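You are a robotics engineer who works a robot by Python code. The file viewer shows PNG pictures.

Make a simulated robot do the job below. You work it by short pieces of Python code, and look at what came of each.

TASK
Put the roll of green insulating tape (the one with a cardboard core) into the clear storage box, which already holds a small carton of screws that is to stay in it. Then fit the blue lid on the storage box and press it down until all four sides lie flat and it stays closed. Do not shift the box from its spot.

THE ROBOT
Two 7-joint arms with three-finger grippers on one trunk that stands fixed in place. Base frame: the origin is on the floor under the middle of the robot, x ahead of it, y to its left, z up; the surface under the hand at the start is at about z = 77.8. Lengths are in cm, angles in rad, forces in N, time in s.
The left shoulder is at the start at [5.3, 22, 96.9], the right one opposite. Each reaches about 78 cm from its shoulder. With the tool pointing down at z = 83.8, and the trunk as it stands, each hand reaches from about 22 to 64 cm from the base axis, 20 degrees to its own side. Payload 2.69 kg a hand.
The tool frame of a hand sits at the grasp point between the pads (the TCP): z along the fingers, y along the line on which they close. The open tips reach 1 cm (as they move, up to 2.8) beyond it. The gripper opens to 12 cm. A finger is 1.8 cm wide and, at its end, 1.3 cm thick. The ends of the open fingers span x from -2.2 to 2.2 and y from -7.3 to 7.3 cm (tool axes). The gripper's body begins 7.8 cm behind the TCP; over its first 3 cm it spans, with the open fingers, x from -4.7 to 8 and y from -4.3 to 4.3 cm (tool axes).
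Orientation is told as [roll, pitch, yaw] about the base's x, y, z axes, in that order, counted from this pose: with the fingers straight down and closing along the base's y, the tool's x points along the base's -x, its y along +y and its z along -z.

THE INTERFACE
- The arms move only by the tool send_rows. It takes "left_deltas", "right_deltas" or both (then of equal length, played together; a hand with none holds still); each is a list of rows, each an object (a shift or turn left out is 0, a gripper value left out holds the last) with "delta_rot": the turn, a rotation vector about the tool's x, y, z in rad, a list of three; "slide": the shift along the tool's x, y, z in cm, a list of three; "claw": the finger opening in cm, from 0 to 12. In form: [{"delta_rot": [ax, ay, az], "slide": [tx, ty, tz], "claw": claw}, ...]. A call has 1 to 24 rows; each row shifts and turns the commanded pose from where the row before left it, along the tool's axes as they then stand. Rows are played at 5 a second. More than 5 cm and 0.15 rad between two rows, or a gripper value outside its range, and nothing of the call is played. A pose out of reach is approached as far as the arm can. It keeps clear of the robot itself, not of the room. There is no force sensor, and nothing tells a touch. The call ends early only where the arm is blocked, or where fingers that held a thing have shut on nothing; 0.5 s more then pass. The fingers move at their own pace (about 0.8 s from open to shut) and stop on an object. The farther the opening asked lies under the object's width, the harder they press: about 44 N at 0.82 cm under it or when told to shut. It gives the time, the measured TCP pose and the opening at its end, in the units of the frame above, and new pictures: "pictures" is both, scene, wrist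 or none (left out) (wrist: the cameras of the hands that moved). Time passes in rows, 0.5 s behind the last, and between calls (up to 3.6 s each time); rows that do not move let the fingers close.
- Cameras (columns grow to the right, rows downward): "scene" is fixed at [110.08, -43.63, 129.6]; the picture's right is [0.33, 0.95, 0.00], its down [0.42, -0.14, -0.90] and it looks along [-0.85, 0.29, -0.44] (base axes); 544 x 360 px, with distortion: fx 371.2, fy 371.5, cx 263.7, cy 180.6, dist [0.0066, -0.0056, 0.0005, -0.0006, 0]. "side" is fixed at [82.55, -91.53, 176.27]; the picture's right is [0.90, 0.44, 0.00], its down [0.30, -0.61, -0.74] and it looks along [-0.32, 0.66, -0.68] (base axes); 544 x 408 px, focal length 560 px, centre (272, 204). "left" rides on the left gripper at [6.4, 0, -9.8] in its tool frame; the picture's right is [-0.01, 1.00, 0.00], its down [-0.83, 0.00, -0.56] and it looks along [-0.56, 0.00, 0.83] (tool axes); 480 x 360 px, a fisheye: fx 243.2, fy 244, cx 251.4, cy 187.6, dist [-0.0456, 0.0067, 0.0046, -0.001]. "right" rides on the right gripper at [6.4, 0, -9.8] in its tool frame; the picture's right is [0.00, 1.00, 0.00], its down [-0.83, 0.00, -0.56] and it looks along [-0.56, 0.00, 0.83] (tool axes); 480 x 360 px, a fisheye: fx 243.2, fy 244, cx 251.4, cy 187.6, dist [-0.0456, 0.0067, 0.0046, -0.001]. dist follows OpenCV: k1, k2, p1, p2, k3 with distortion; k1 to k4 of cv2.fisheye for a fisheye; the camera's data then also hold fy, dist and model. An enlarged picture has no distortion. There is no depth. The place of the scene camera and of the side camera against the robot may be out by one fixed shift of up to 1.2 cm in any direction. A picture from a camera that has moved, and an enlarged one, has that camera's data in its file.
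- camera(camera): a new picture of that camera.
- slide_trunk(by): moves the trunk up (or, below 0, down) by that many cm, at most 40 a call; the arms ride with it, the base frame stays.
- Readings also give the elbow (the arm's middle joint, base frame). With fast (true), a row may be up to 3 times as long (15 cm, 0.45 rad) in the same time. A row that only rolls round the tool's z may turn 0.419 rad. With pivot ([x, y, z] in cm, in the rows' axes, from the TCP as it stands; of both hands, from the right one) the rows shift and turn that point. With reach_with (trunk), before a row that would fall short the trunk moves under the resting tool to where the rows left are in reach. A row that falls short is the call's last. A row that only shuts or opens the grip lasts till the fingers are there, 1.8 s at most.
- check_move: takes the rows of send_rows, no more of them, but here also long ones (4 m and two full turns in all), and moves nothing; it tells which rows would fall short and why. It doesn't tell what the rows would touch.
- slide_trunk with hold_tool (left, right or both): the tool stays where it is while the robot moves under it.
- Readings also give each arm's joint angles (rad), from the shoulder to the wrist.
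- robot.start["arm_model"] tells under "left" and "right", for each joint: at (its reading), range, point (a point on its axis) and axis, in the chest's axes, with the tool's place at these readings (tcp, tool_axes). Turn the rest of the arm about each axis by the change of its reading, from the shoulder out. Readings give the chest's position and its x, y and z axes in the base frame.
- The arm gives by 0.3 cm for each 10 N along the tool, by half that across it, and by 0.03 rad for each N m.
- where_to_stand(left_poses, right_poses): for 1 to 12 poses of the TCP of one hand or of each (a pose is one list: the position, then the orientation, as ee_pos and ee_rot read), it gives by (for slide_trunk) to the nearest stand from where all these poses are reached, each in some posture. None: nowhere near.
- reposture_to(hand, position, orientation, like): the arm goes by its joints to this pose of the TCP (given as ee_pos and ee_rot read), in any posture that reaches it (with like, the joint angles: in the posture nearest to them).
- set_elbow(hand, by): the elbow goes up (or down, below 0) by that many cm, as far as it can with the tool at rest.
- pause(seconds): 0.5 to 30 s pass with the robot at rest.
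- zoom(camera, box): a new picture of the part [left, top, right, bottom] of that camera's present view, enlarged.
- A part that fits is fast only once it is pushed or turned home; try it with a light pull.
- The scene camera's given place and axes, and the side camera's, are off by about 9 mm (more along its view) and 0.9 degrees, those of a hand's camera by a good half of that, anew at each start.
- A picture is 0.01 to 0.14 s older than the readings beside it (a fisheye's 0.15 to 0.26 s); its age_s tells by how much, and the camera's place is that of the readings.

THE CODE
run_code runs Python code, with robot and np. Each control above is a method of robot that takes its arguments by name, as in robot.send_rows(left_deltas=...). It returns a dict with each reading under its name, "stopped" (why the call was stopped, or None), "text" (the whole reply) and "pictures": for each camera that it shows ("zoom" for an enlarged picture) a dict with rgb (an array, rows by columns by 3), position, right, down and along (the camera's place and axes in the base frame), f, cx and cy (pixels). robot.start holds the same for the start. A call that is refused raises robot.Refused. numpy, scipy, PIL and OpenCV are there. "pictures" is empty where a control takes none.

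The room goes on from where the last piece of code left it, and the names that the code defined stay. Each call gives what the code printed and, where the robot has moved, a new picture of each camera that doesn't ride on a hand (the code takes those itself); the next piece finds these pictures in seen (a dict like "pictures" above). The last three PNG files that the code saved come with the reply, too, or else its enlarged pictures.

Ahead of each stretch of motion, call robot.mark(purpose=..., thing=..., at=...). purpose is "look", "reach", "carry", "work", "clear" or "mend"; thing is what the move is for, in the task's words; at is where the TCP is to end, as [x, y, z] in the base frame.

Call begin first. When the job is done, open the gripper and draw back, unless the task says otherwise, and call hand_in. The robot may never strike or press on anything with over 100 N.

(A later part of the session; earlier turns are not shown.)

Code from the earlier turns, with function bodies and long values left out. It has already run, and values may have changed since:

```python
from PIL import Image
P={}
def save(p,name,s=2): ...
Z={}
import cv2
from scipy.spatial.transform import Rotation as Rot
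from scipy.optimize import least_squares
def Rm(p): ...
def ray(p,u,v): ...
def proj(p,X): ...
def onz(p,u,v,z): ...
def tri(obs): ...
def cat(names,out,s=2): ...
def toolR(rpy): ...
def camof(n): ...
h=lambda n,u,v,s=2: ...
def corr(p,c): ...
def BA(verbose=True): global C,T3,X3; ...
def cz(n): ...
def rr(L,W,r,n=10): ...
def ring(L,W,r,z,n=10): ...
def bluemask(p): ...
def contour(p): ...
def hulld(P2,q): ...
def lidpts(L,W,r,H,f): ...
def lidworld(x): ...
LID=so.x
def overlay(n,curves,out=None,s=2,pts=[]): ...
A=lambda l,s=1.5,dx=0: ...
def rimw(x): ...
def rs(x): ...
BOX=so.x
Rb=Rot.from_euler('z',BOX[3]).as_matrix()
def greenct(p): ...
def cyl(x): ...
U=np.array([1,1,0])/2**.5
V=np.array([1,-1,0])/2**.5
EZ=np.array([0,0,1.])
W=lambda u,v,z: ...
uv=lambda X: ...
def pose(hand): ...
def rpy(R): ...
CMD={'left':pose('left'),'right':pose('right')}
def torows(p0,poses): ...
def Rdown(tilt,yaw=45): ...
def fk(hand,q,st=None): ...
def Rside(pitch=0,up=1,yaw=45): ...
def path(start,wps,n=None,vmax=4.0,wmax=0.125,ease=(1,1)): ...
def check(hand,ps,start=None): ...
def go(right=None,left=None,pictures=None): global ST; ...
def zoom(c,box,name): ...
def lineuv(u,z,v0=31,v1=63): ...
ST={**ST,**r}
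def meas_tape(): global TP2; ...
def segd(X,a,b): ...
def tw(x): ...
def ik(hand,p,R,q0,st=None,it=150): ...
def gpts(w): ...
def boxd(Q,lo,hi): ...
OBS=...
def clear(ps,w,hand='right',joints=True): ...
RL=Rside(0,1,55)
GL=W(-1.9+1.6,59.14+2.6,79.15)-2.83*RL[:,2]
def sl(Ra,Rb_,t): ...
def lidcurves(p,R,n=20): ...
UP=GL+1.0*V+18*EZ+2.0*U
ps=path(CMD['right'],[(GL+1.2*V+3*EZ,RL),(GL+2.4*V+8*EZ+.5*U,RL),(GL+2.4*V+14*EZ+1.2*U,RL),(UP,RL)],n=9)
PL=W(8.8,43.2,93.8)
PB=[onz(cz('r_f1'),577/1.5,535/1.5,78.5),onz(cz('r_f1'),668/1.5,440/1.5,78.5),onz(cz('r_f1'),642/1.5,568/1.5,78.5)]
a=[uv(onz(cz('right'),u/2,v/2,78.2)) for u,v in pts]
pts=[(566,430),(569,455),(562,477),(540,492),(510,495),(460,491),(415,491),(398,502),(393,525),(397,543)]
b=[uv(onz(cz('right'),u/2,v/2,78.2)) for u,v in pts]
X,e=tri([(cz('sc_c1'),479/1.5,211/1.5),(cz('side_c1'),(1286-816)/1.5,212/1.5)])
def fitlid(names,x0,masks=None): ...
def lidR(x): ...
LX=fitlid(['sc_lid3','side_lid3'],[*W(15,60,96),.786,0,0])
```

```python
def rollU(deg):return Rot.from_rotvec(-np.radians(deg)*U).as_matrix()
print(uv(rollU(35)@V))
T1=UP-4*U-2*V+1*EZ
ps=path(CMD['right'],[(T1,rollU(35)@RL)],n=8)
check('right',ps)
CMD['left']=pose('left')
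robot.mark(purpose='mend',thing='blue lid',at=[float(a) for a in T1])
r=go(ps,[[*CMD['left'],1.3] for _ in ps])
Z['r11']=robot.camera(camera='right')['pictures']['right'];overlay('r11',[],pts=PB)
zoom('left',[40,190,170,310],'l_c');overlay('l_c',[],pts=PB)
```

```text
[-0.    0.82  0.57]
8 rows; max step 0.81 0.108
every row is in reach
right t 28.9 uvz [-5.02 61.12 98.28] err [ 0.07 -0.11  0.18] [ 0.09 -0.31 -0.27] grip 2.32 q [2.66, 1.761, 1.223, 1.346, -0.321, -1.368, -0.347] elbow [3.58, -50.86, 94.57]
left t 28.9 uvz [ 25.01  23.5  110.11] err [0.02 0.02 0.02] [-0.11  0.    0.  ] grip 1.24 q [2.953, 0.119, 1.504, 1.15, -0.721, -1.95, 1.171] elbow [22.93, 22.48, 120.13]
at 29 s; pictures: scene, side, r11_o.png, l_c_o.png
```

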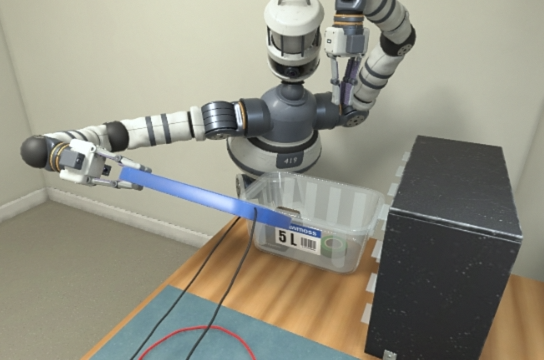

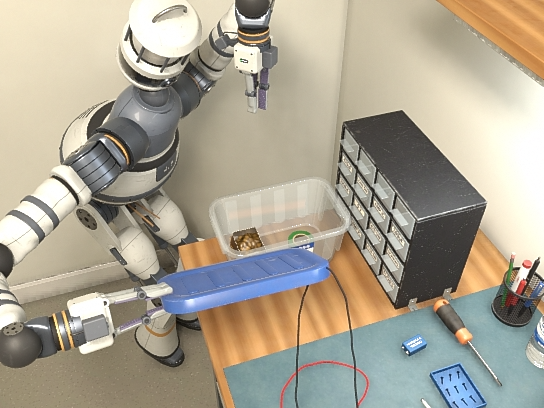

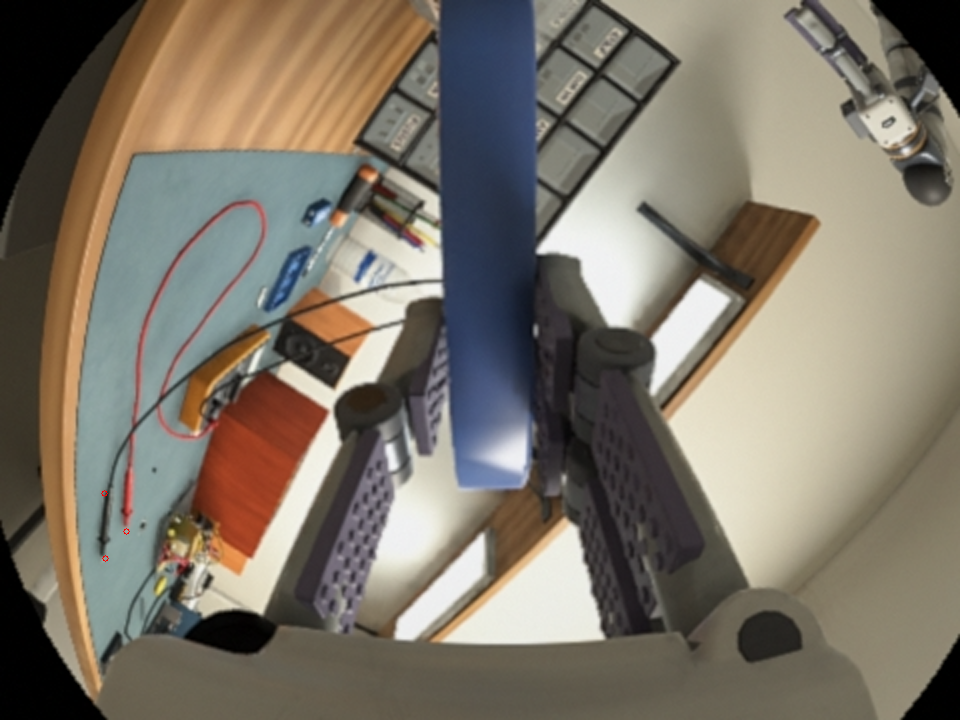

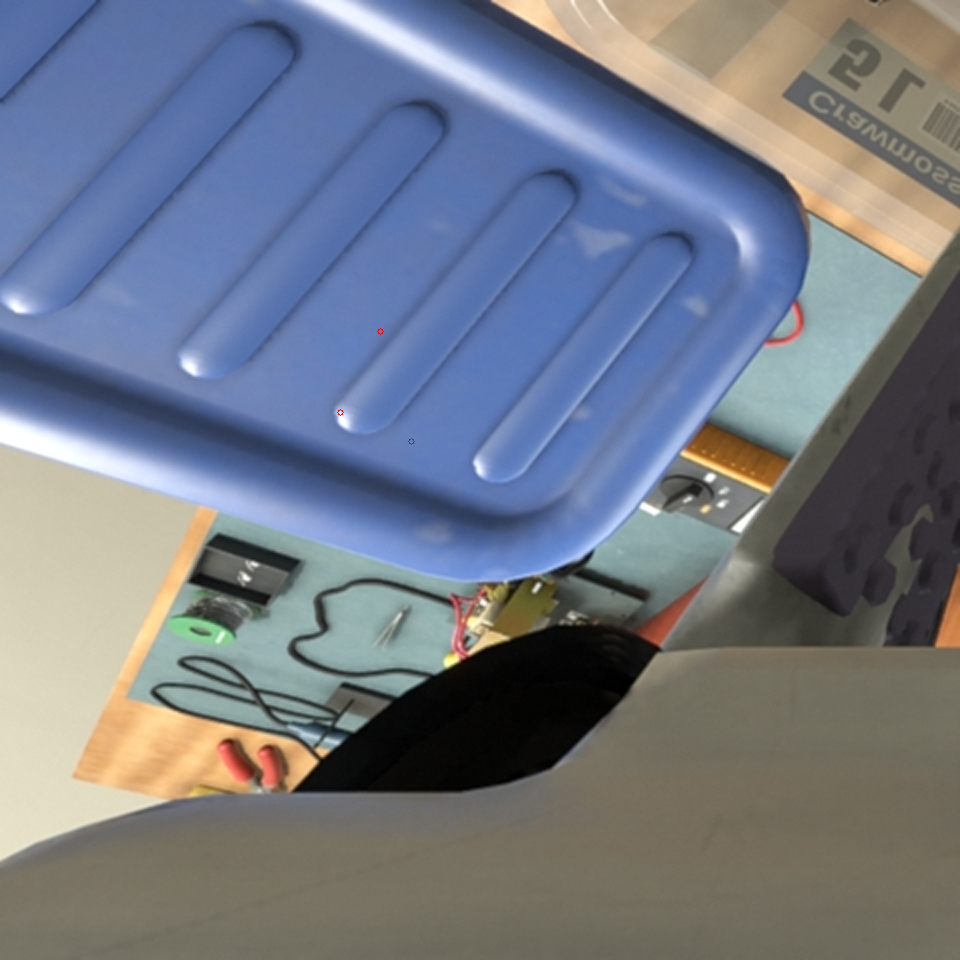

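```python
zoom('right',[35,130,225,290],'r_c');overlay('r_c',[],pts=PB)
zoom('right',[80,155,150,225],'r_m');zoom('right',[35,215,105,290],'r_p');cat(['r_m','r_p'],'b.png',1.5)
zoom('scene',[220,185,305,245],'sc_c1');zoom('side',[285,240,365,300],'side_c1');cat(['sc_c1','side_c1'],'a.png',1.5)
```

```text
at 29 s; pictures: r_c_o.png, b.png, a.png
```

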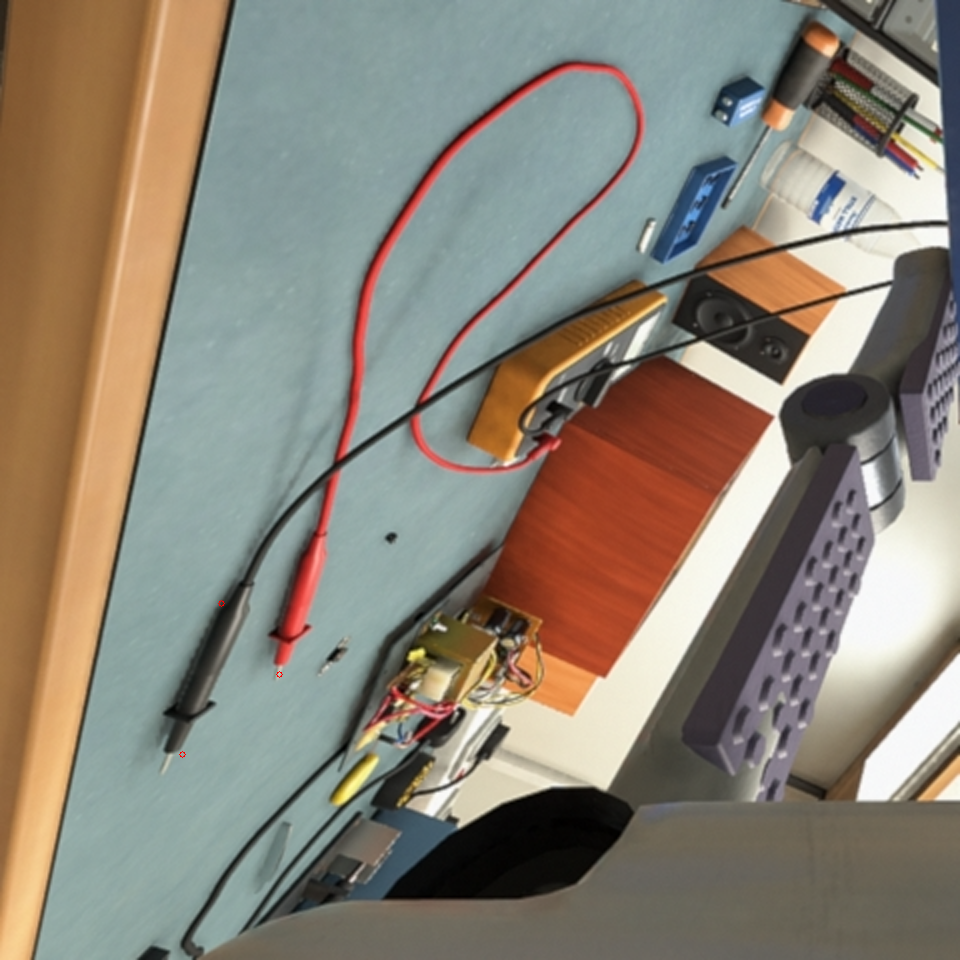

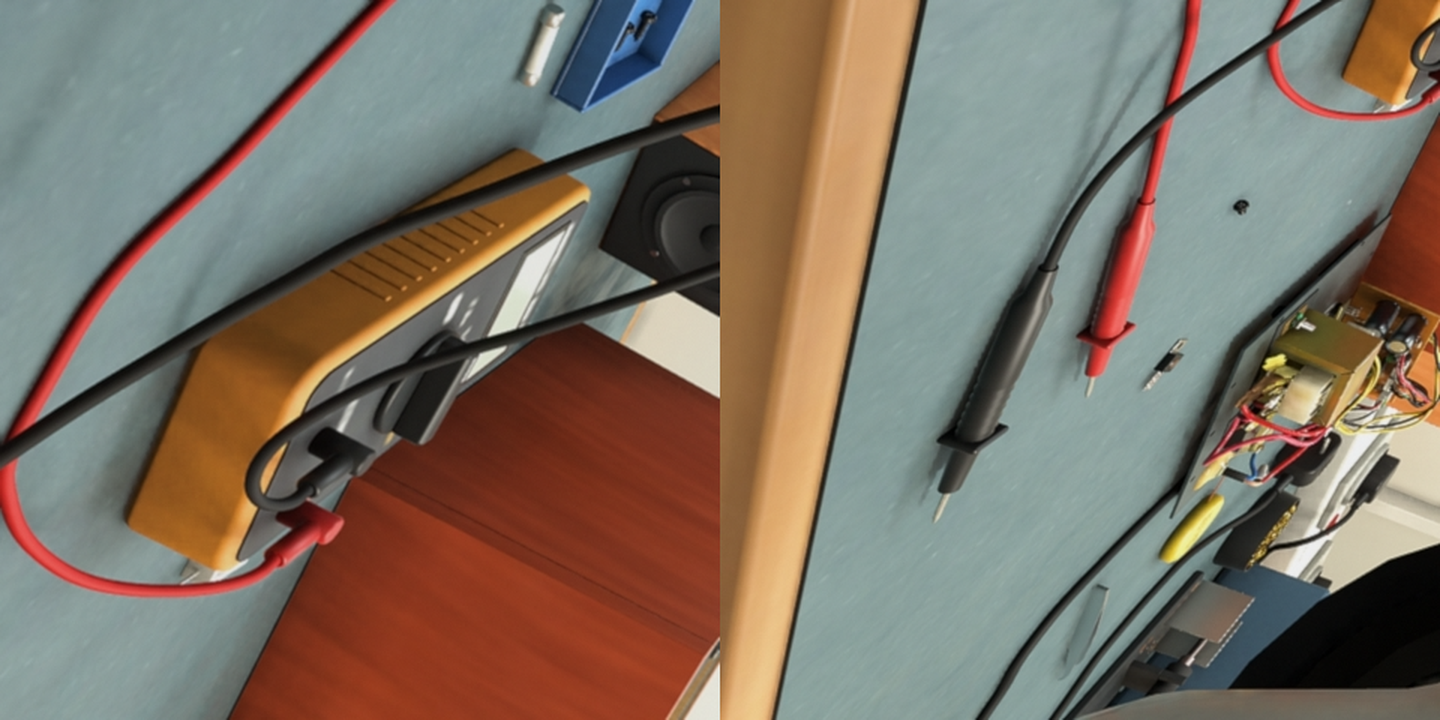

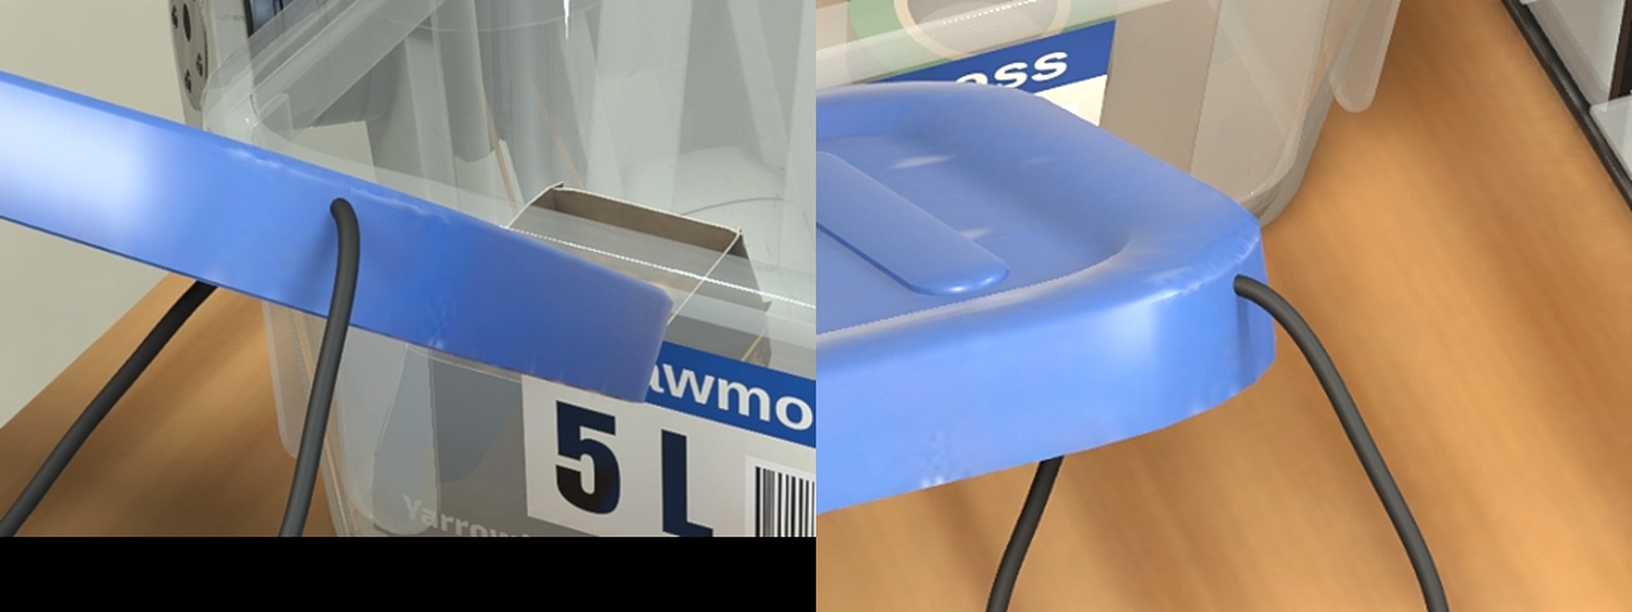

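```python
X,e=tri([(cz('sc_c1'),338/1.5,205/1.5),(cz('side_c1'),(1238-816)/1.5,283/1.5)]);print('catch',uv(X),e)
p,R=pose('right');KT=R.T@(X-p)
PLUG,e=tri([(cz('r_m'),306/1.5,491/1.5),(cz('l_f1'),420/1.5,614/1.5)]);print('plug',uv(PLUG),e)
PR=onz(cz('r_p'),(1050-720)/1.5,265/1.5,78.5);print('probe',uv(PR),uv(onz(cz('r_p'),(935-720)/1.5,522/1.5,78.5)),'red',uv(onz(cz('r_p'),(1087-720)/1.5,398/1.5,78.5)))
p10,R10=np.array(W(-1.23,62.99,97.25)),RL
LT=(R10.T@(LX[:3]-p10),R10.T@lidR(LX))
def lidat(p,R):return lidpts(*LID[6:11])@(R@LT[1]).T+p+R@LT[0]
def info(p,R):
    K=p+R@KT;Lp=lidat(p,R);d=(PLUG-K)/np.linalg.norm(PLUG-K)
    print(uv(p),'catch',uv(K),'meter',np.linalg.norm(K-PLUG).round(1),'probe',np.linalg.norm(K-PR).round(1),'pull dir in lid',(R@LT[1]).T@d,'box',boxd(np.c_[Lp@U,Lp@V,Lp[:,2]],*OBS['box']).round(1))
info(p,R)
for a,ro in[((-12,61,98),45),((-16,60,98),50),((-18,60,97),50),((-20,59,96),55),((-20,57,95),55),((-22,55,94),55)]:
    info(W(*a),rollU(ro)@RL);print('   ',ik('right',W(*a),rollU(ro)@RL,np.array(ST['right_joint angles'])))
```

```text
catch [ 24.45  65.55 101.02] [0.01, 0.01]
plug [25.02 94.68 81.95] [0.07, 0.07]
probe [ 9.66 96.52 78.5 ] [  7.97 109.94  78.5 ] red [ 13.86 110.14  78.5 ]
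[-5.02 61.12 98.28] catch [ 24.45  65.55 101.02] meter 34.8 probe 41.0 pull dir in lid [ 0.05 -0.36 -0.93] box 0.7
[-12.  61.  98.] catch [ 17.5   64.78 101.28] meter 36.4 probe 39.9 pull dir in lid [ 0.24 -0.2  -0.95] box 2.0
    (array([ 2.7 ,  1.81,  1.3 ,  1.18, -0.41, -1.6 , -0.49]), np.float64(0.0003335685722542444))
[-16.  60.  98.] catch [ 13.5   63.48 101.6 ] meter 38.6 probe 40.5 pull dir in lid [ 0.34 -0.12 -0.93] box 1.8
    (array([ 2.72,  1.86,  1.38,  1.11, -0.48, -1.72, -0.55]), np.float64(0.006082895611923805))
[-18.  60.  97.] catch [ 11.5   63.48 100.6 ] meter 38.8 probe 39.8 pull dir in lid [ 0.38 -0.14 -0.91] box 2.1
    (array([ 2.71,  1.86,  1.38,  1.03, -0.48, -1.8 , -0.59]), np.float64(0.00046628650283299036))
[-20.  59.  96.] catch [ 9.5  62.15 99.89] meter 40.3 probe 40.5 pull dir in lid [ 0.42 -0.09 -0.9 ] box 2.6
    (array([ 2.72,  1.9 ,  1.41,  1.03, -0.52, -1.84, -0.68]), np.float64(0.0016633726258448536))
[-20.  57.  95.] catch [ 9.5  60.15 98.89] meter 41.5 probe 41.7 pull dir in lid [ 0.41 -0.14 -0.9 ] box 0.8
    (array([ 2.72,  2.  ,  1.43,  1.16, -0.53, -1.81, -0.65]), np.float64(0.00041917329211041334))
[-22.  55.  94.] catch [ 7.5  58.15 97.89] meter 43.5 probe 43.0 pull dir in lid [ 0.44 -0.17 -0.88] box 1.1
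    (array([ 2.7 ,  2.07,  1.47,  1.19, -0.55, -1.86, -0.65]), np.float64(0.002720018333306183))
at 29 s; pictures: none, as the robot has not moved
```

```python
def boxcheck():
    zoom('scene',[235,165,400,290],'sc_t1');overlay('sc_t1',[ring(*BOX[4:7],0)@Rb.T+BOX[:3]],pts=[X3[k] for k in['lab1','lab2','lab3','lab4','cartA','cartB']])
T2=W(-16,60.8,98.6);info(T2,rollU(48)@RL)
ps=path(CMD['right'],[(W(-9,61.4,98.5),rollU(38)@RL),(T2,rollU(48)@RL)],n=10)
check('right',ps)
robot.mark(purpose='mend',thing='blue lid',at=[float(a) for a in T2])
r=go(ps)
zoom('right',[35,110,225,290],'r_c');overlay('r_c',[],pts=PB)
boxcheck()
zoom('scene',[60,130,290,300],'sc_c1');zoom('side',[100,220,320,380],'side_c1');cat(['sc_c1','side_c1'],'a.png',1.5)
```

```text
[-16.   60.8  98.6] catch [ 13.5   64.41 102.08] meter 38.1 probe 40.0 pull dir in lid [ 0.34 -0.13 -0.93] box 2.3
10 rows; max step 1.44 0.04
every row is in reach
right t 31.5 uvz [-16.03  60.65  98.8 ] err [-0.03 -0.15  0.2 ] [-0.37  0.09 -0.35] grip 2.32 q [2.646, 1.82, 1.429, 1.07, -0.45, -1.731, -0.529] elbow [1.74, -51.04, 94.12]
at 32 s; pictures: scene, side, r_c_o.png, sc_t1_o.png, a.png
```

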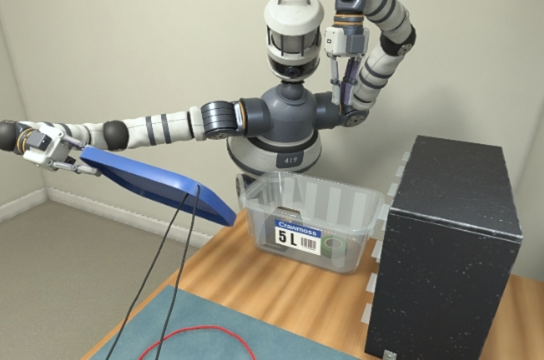

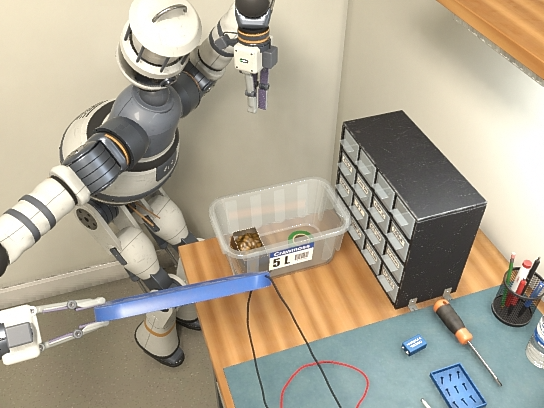

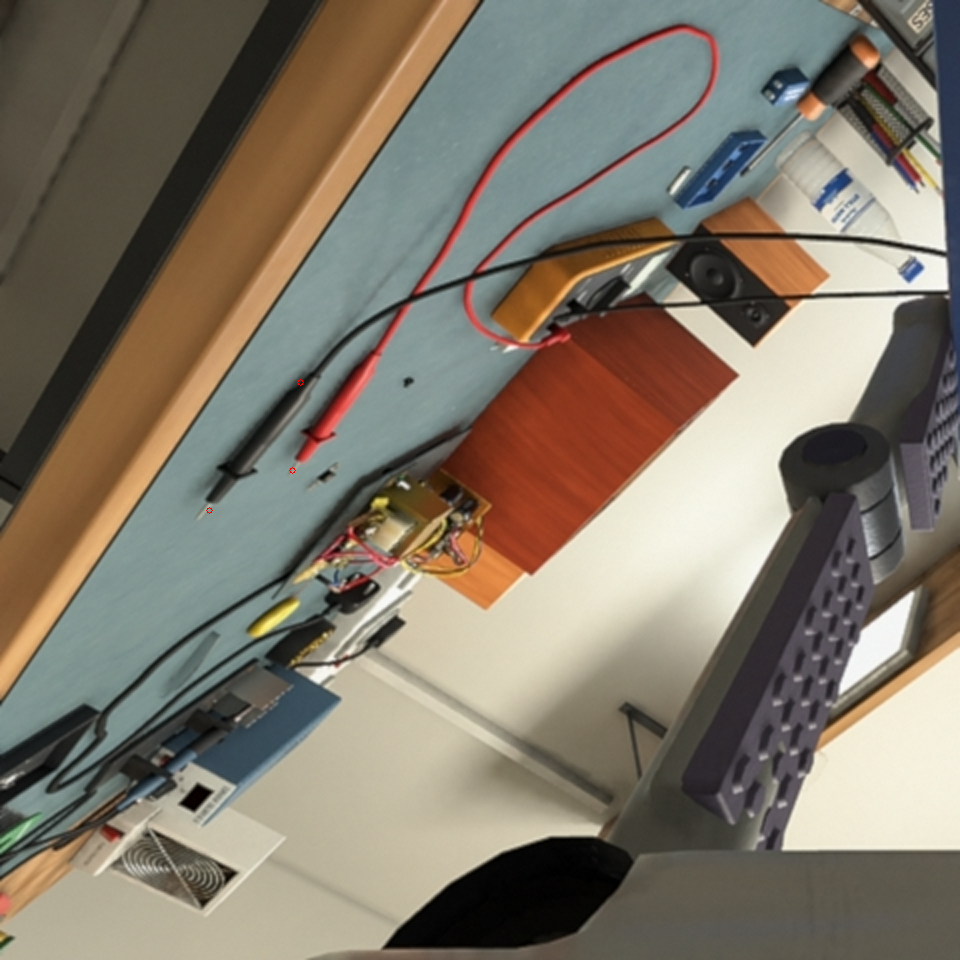

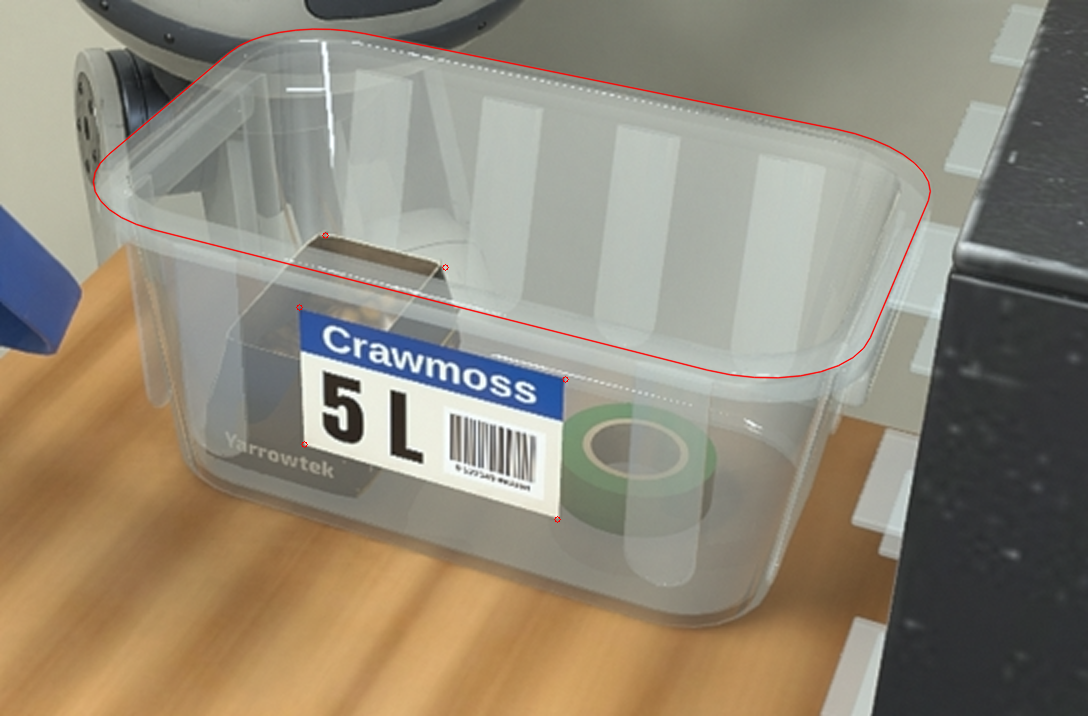

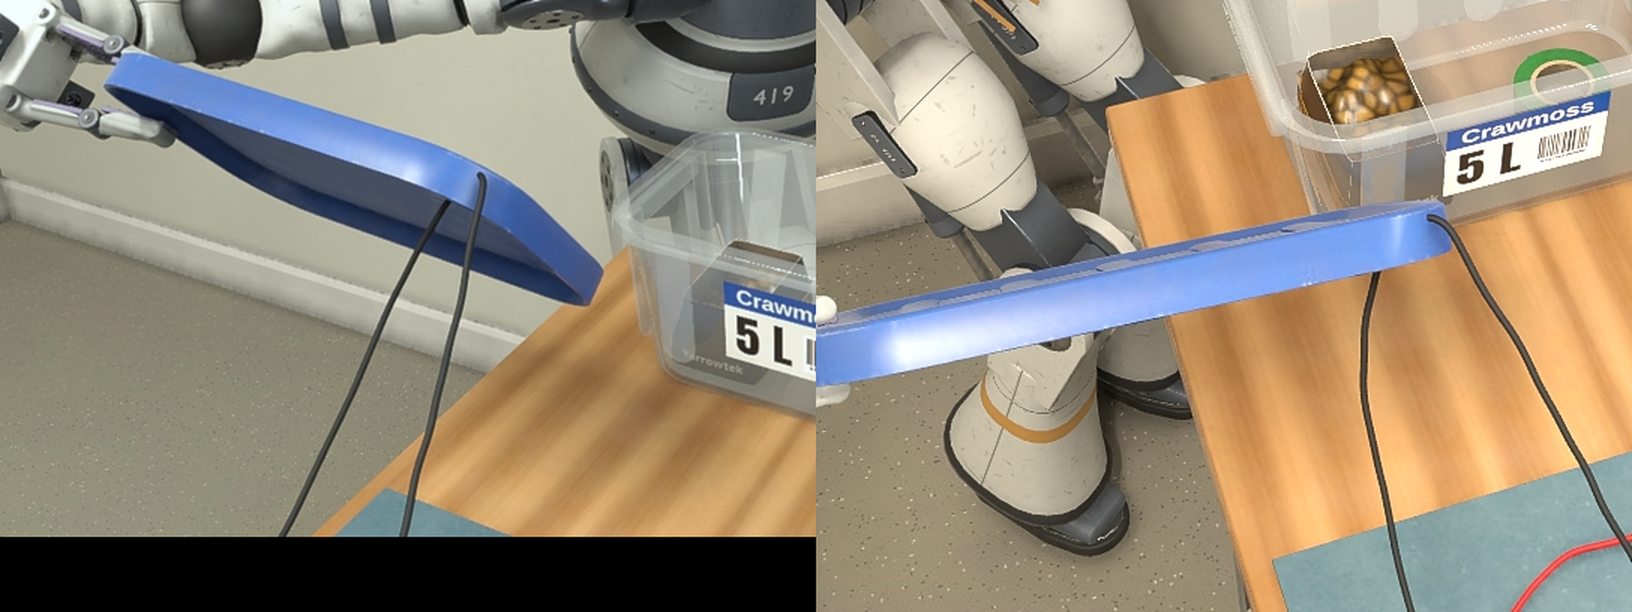

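```python
def around(cam,X,hw,hh,name):
    c=proj(corr(robot.camera(camera=cam)['pictures'][cam],C[cam]),X)[0];H_,W_=P[cam]['rgb'].shape[:2]
    return zoom(cam,[max(0,int(c[0]-hw)),max(0,int(c[1]-hh)),min(W_,int(c[0]+hw)),min(H_,int(c[1]+hh))],name)
def catchview():
    p,R=pose('right');K=p+R@KT
    around('scene',K-2*EZ,45,32,'sc_c1');around('side',K+2*V,45,34,'side_c1')
    for n in['sc_c1','side_c1']:overlay(n,lidcurves(p+R@LT[0],R@LT[1]),pts=[K],s=1.5)
    ims=[Image.open(n+'_o.png') for n in['sc_c1','side_c1']];o=Image.new('RGB',(1632,612));o.paste(ims[0],(0,0));o.paste(ims[1],(816,0));o.save('a.png')
    around('right',PLUG,35,35,'r_m');around('right',PR,38,38,'r_p');cat(['r_m','r_p'],'b.png',1.5)
    Z['r12']=robot.camera(camera='right')['pictures']['right'];overlay('r12',[np.linspace(PLUG,K,30)[list(range(30))+list(range(29,-1,-1))]],pts=PB)
catchview()
```

```text
at 32 s; pictures: a.png, b.png, r12_o.png
```

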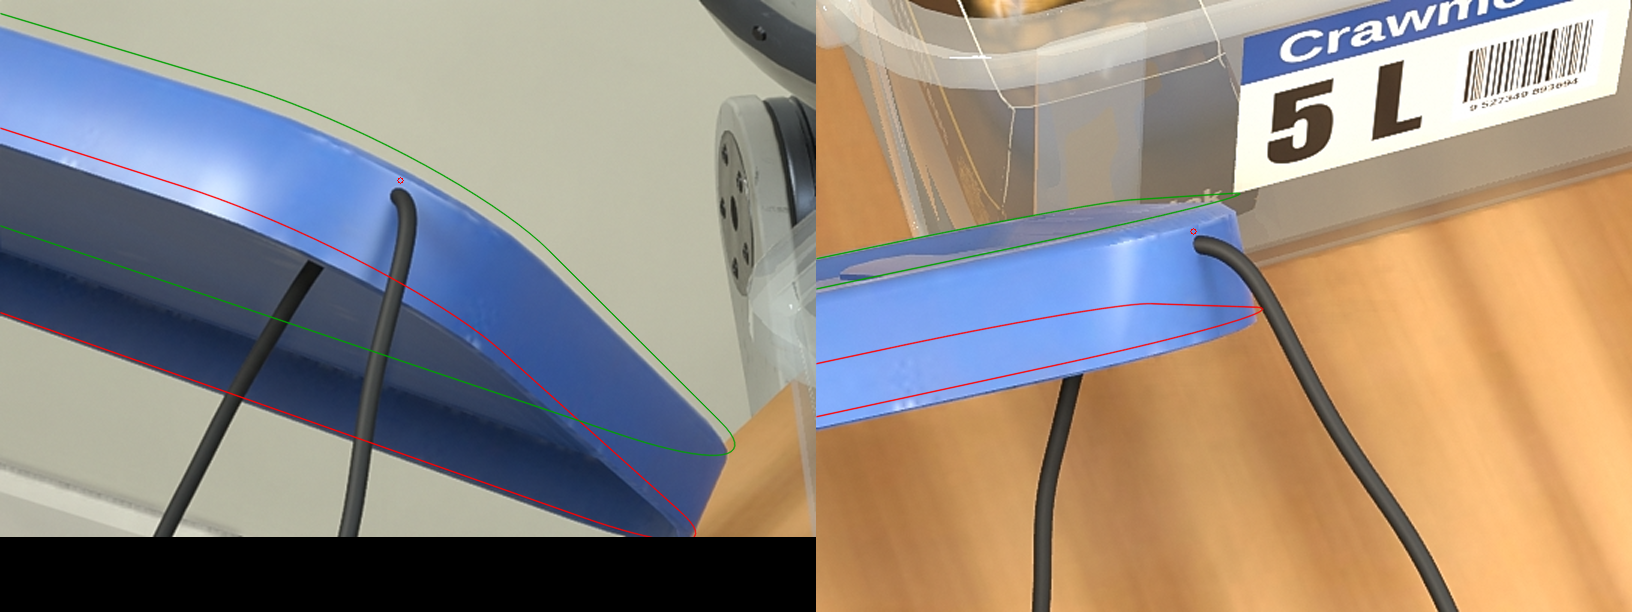

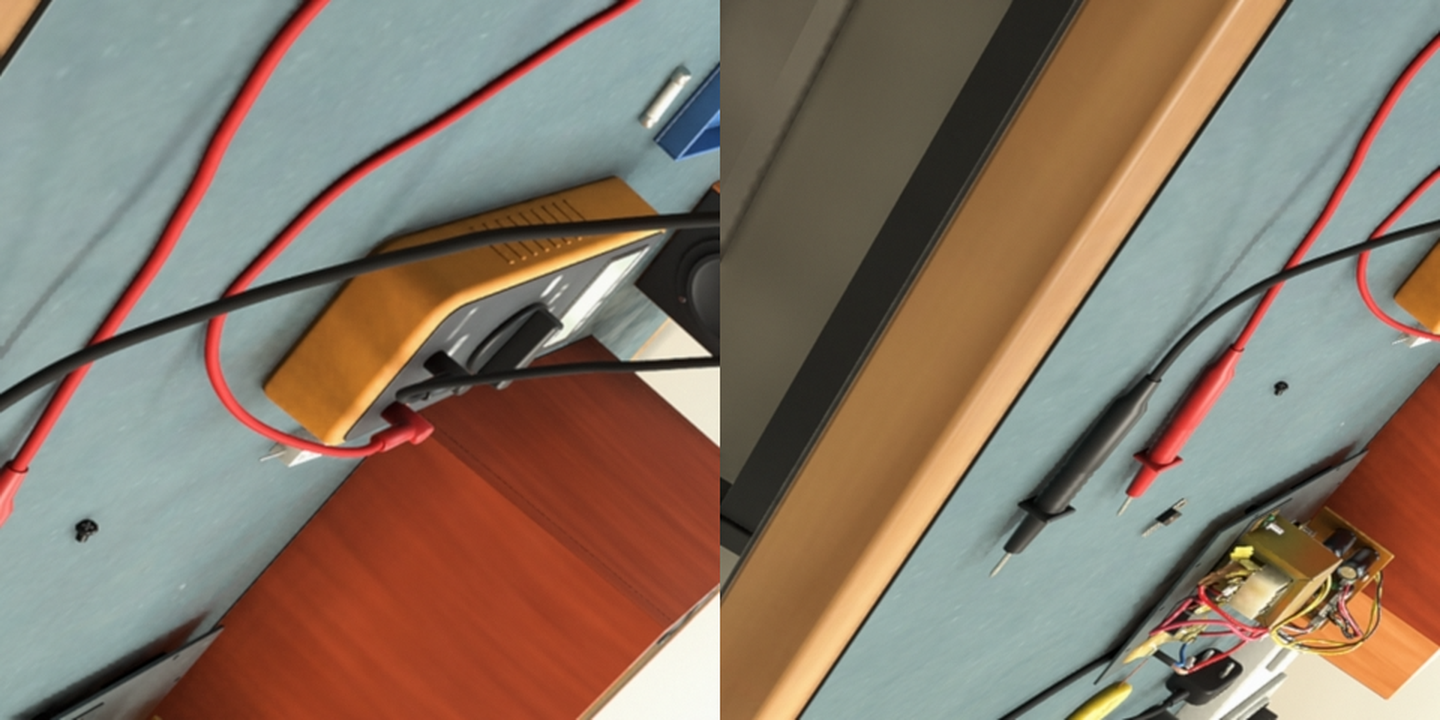

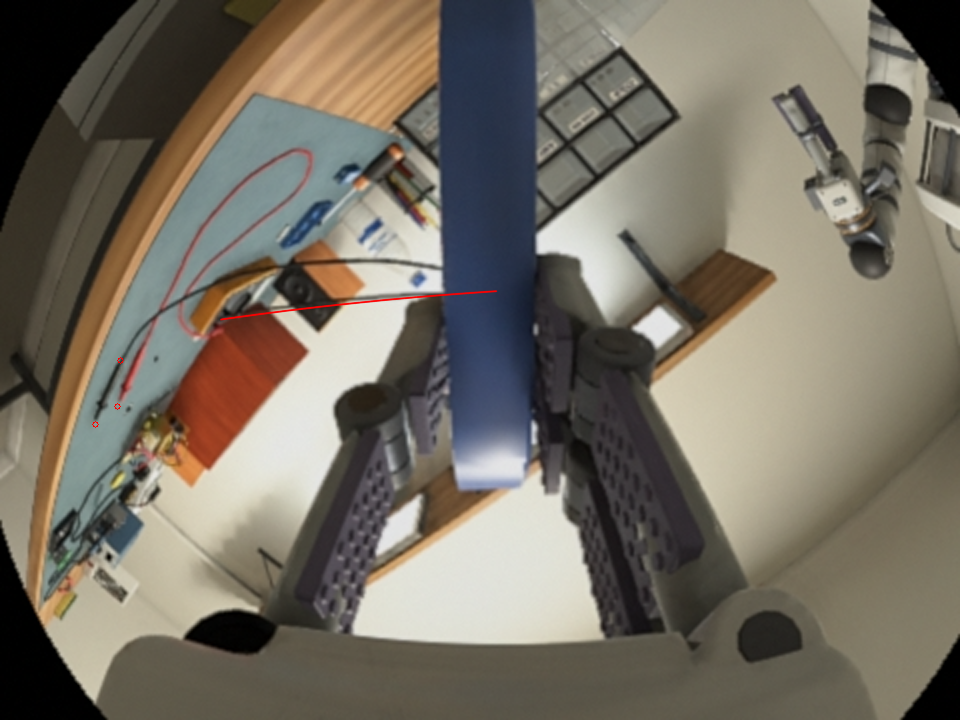

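```python
T3=W(-20,60.0,98.8);info(T3,rollU(48)@RL)
ps=path(CMD['right'],[(T3,rollU(48)@RL)],n=5)
check('right',ps)
robot.mark(purpose='mend',thing='blue lid',at=[float(a) for a in T3])
r=go(ps)
catchview()
```

```text
[-20.   60.   98.8] catch [  9.5   63.61 102.28] meter 40.2 probe 40.6 pull dir in lid [ 0.42 -0.13 -0.9 ] box 2.4
5 rows; max step 1.49 0.0
every row is in reach
right t 33.1 uvz [-19.97  59.78  98.97] err [ 0.03 -0.22  0.17] [-0.02 -0.25 -0.02] grip 2.32 q [2.539, 1.819, 1.553, 0.932, -0.436, -1.869, -0.56] elbow [1.32, -50.91, 94.79]
at 33 s; pictures: scene, side, a.png, b.png, r12_o.png
```

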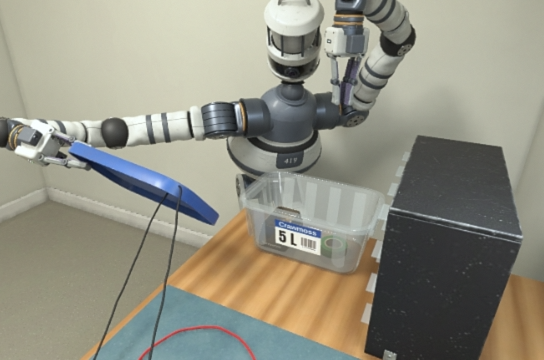

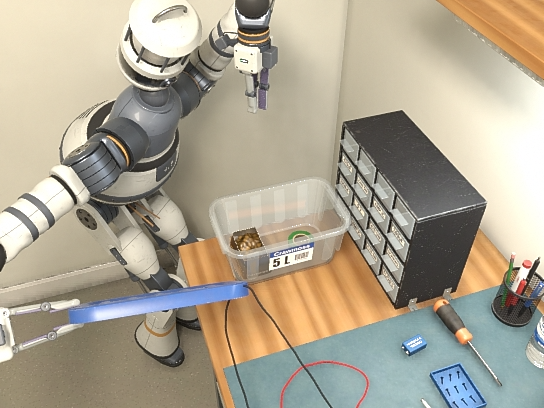

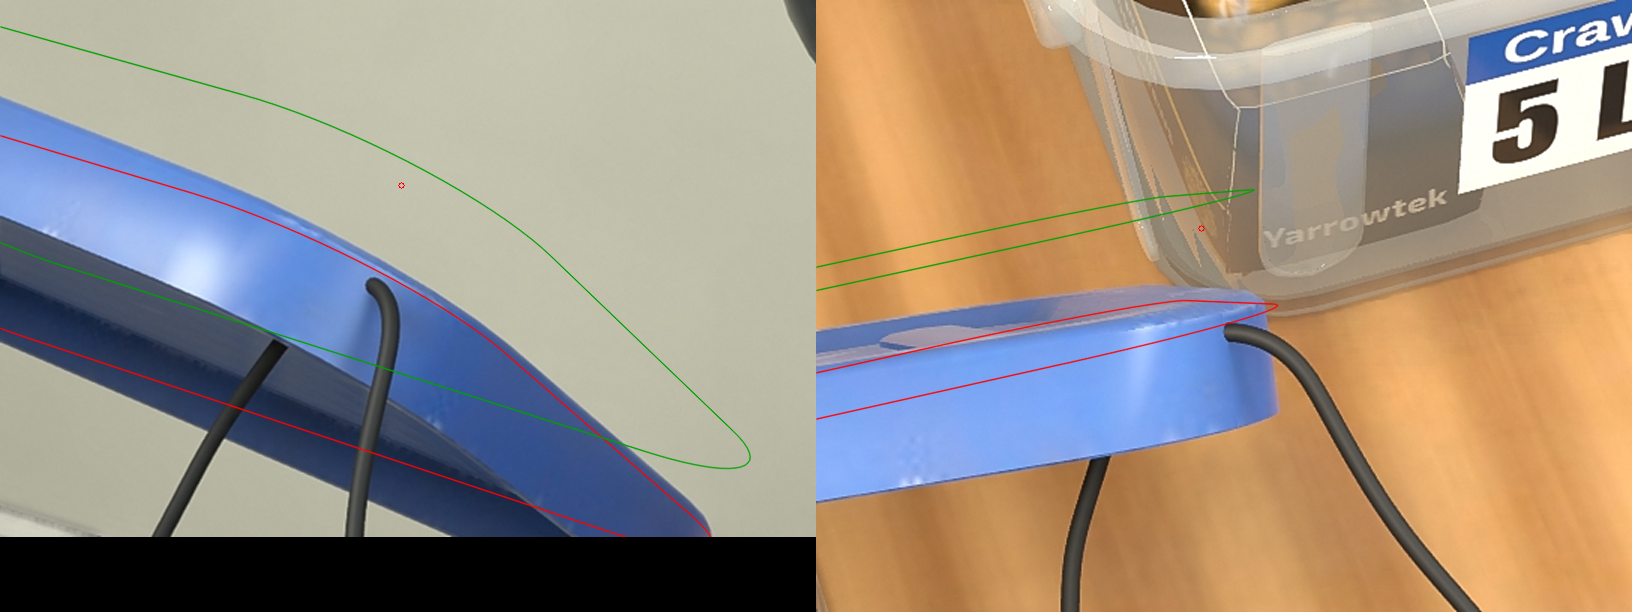

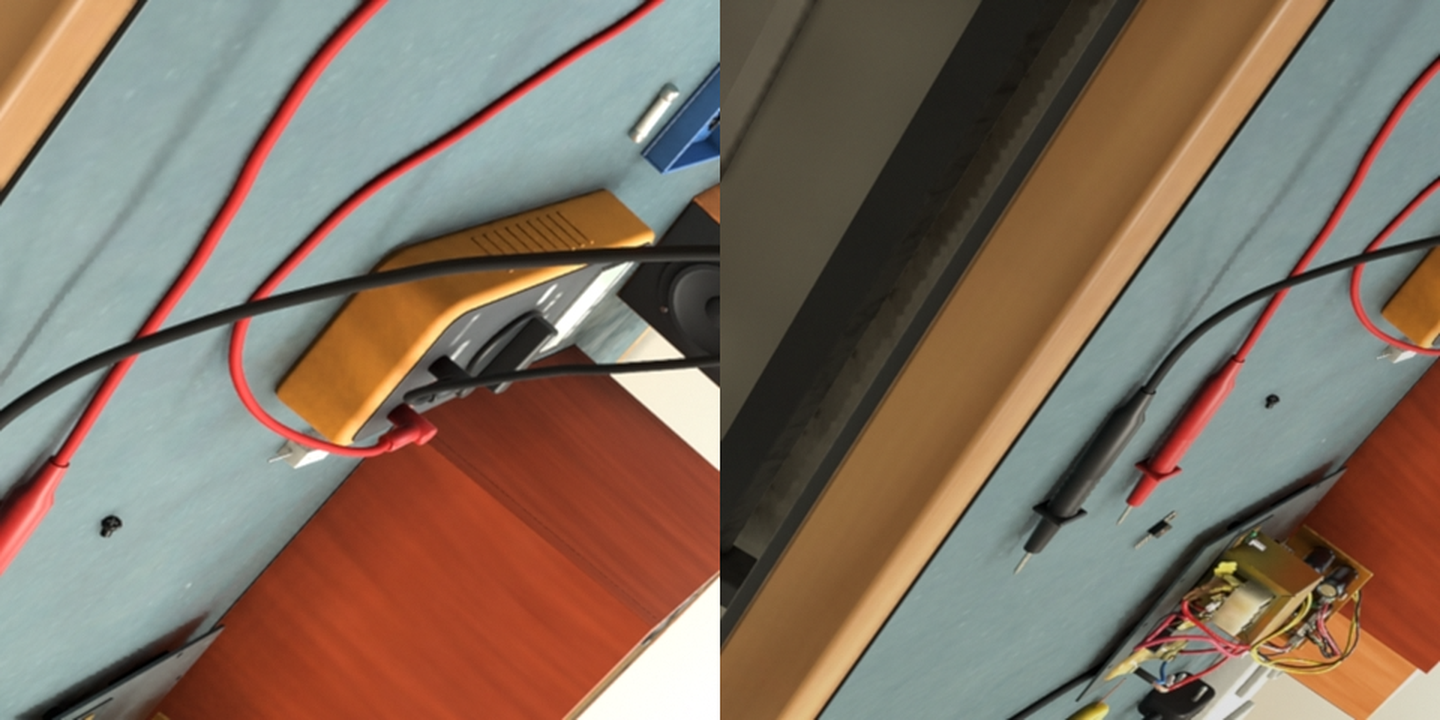

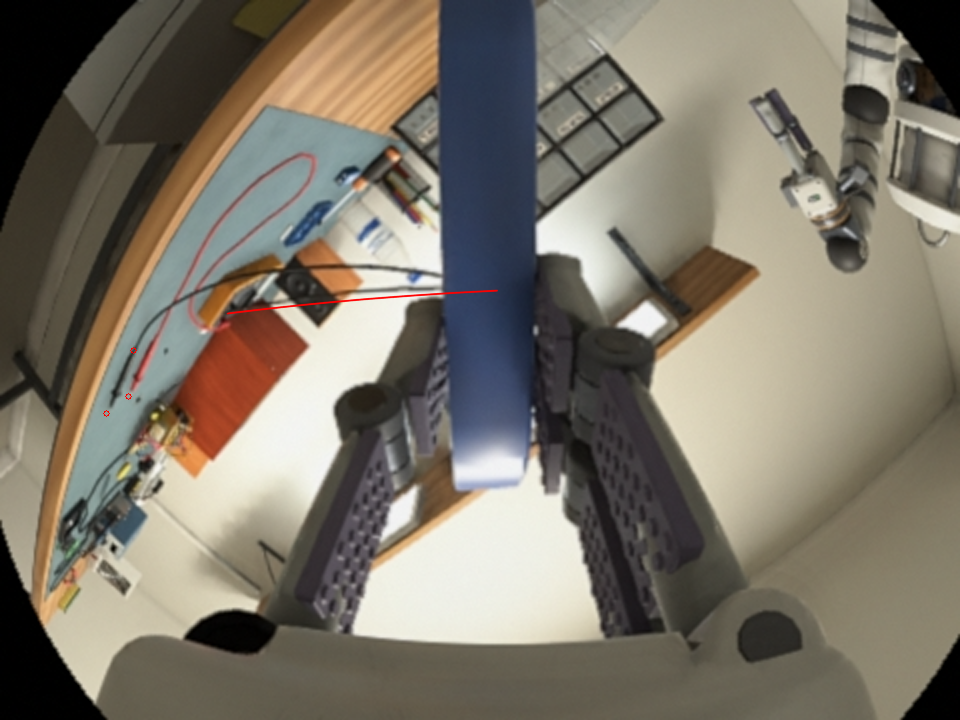

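```python
p,R=pose('right')
K,e=tri([(cz('sc_c1'),373/1.5,285/1.5),(cz('side_c1'),(1228-816)/1.5,331/1.5)]);print(uv(K),e,np.linalg.norm(K-PLUG))
def strands(n,v0):
    im=np.asarray(Z[n]['rgb']).astype(float);m=(im.max(2)<95)&(np.abs(im[...,2]-im[...,0])<14)
    out=[]
    for y in range(v0,im.shape[0]):
        xs=np.flatnonzero(m[y])
        if len(xs)==0:continue
        gs=[g_ for g_ in np.split(xs,np.flatnonzero(np.diff(xs)>3)+1) if 2<=len(g_)<25]
        if len(gs)==2:out.append((y+.5,(gs[0][0]+gs[0][-1])/2+.5,(gs[1][0]+gs[1][-1])/2+.5))
    return np.array(out)
zoom('scene',[60,175,260,360],'sc_s');zoom('side',[195,275,365,408],'side_s');cat(['sc_s','side_s'],'a.png',1.5)
s1=strands('sc_s',20);s2=strands('side_s',25)
cur=[]
for j in(1,2):
    pts=[]
    for y,*x in s2[::6]:
        o,d=ray(cz('side_s'),x[j-1],y);o1=cz('sc_s')['position'];nrm=np.cross(d,o1-o)
        D=np.array([ray(cz('sc_s'),a[j],a[0])[1] for a in s1]);f=D@nrm;k=np.flatnonzero(f[:-1]*f[1:]<0)
        if len(k):
            k=k[0];t=f[k]/(f[k]-f[k+1]);a=s1[k]*(1-t)+s1[k+1]*t;pts.append(tri([(cz('side_s'),x[j-1],y),(cz('sc_s'),a[j],a[0])])[0])
    cur.append(np.array(pts))
zoom('scene',[60,130,235,240],'sc_lid3');zoom('side',[60,250,260,360],'side_lid3')
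e0=Rot.from_matrix(R@LT[1]).as_euler('xyz');LX=fitlid(['sc_lid3','side_lid3'],[*(p+R@LT[0]),e0[2],e0[0],e0[1]])
Rn=lidR(LX);print('K in lid',Rn.T@(K-LX[:3]),'plug',Rn.T@(PLUG-LX[:3]),'tip',Rn.T@(p+2.83*R[:,2]-LX[:3]),np.degrees(Rot.from_matrix(LT[1].T@R.T@Rn).as_rotvec()))
for c in cur:print(((c-LX[:3])@Rn)[::2])
# plan view of the lying red lead
gu,gv=np.meshgrid(np.arange(0,40,.04),np.arange(62,100,.04));Xg=gu.reshape(-1,1)*U+gv.reshape(-1,1)*V+78.2*EZ
q=proj(cz('r_lid'),Xg).astype(np.float32)-.5;Image.fromarray(cv2.remap(np.asarray(Z['r_lid']['rgb']).astype(np.uint8),q[:,0].reshape(gu.shape),q[:,1].reshape(gu.shape),cv2.INTER_CUBIC)).save('b.png')
```

```text
[  9.6   64.63 100.91] [0.02, 0.02] 38.733868415483215
lid uvz [-4.88 59.18 93.71] yaw,roll,pitch [ 45.61 -53.8   10.78] res 3.99
K in lid [ 12.82 -11.19   1.25] plug [ 31.19 -16.29 -32.47] tip [-13.01  -2.11   1.37] [-5.07  4.01  8.2 ]
[[ 13.24 -10.35   1.22]
 [  9.88  -7.93  -3.51]
 [  5.92  -1.04  -3.7 ]
 [ 10.18  -6.75  -8.56]
 [ 10.41  -6.67  -9.87]
 [ 10.64  -6.47 -11.34]
 [ 10.75  -6.4  -12.29]
 [ 10.85  -6.28 -12.97]
 [ 10.98  -6.26 -13.65]
 [ 11.11  -6.24 -14.33]
 [ 11.26  -6.26 -15.01]
 [ 11.43  -6.22 -15.69]]
[[ 14.19  -9.03   1.21]
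 [ 16.53 -11.93  -4.76]
 [ 11.66  -0.84  -4.64]
 [ 19.13 -12.34 -10.15]
 [ 19.76 -12.45 -11.5 ]
 [ 20.33 -12.62 -13.  ]
 [ 20.88 -12.72 -14.01]
 [ 21.3  -12.76 -14.72]
 [ 21.63 -12.85 -15.42]
 [ 21.93 -12.9  -16.11]
 [ 22.18 -12.97 -16.8 ]
 [ 22.43 -13.06 -17.47]]
at 33 s; pictures: a.png, b.png
```

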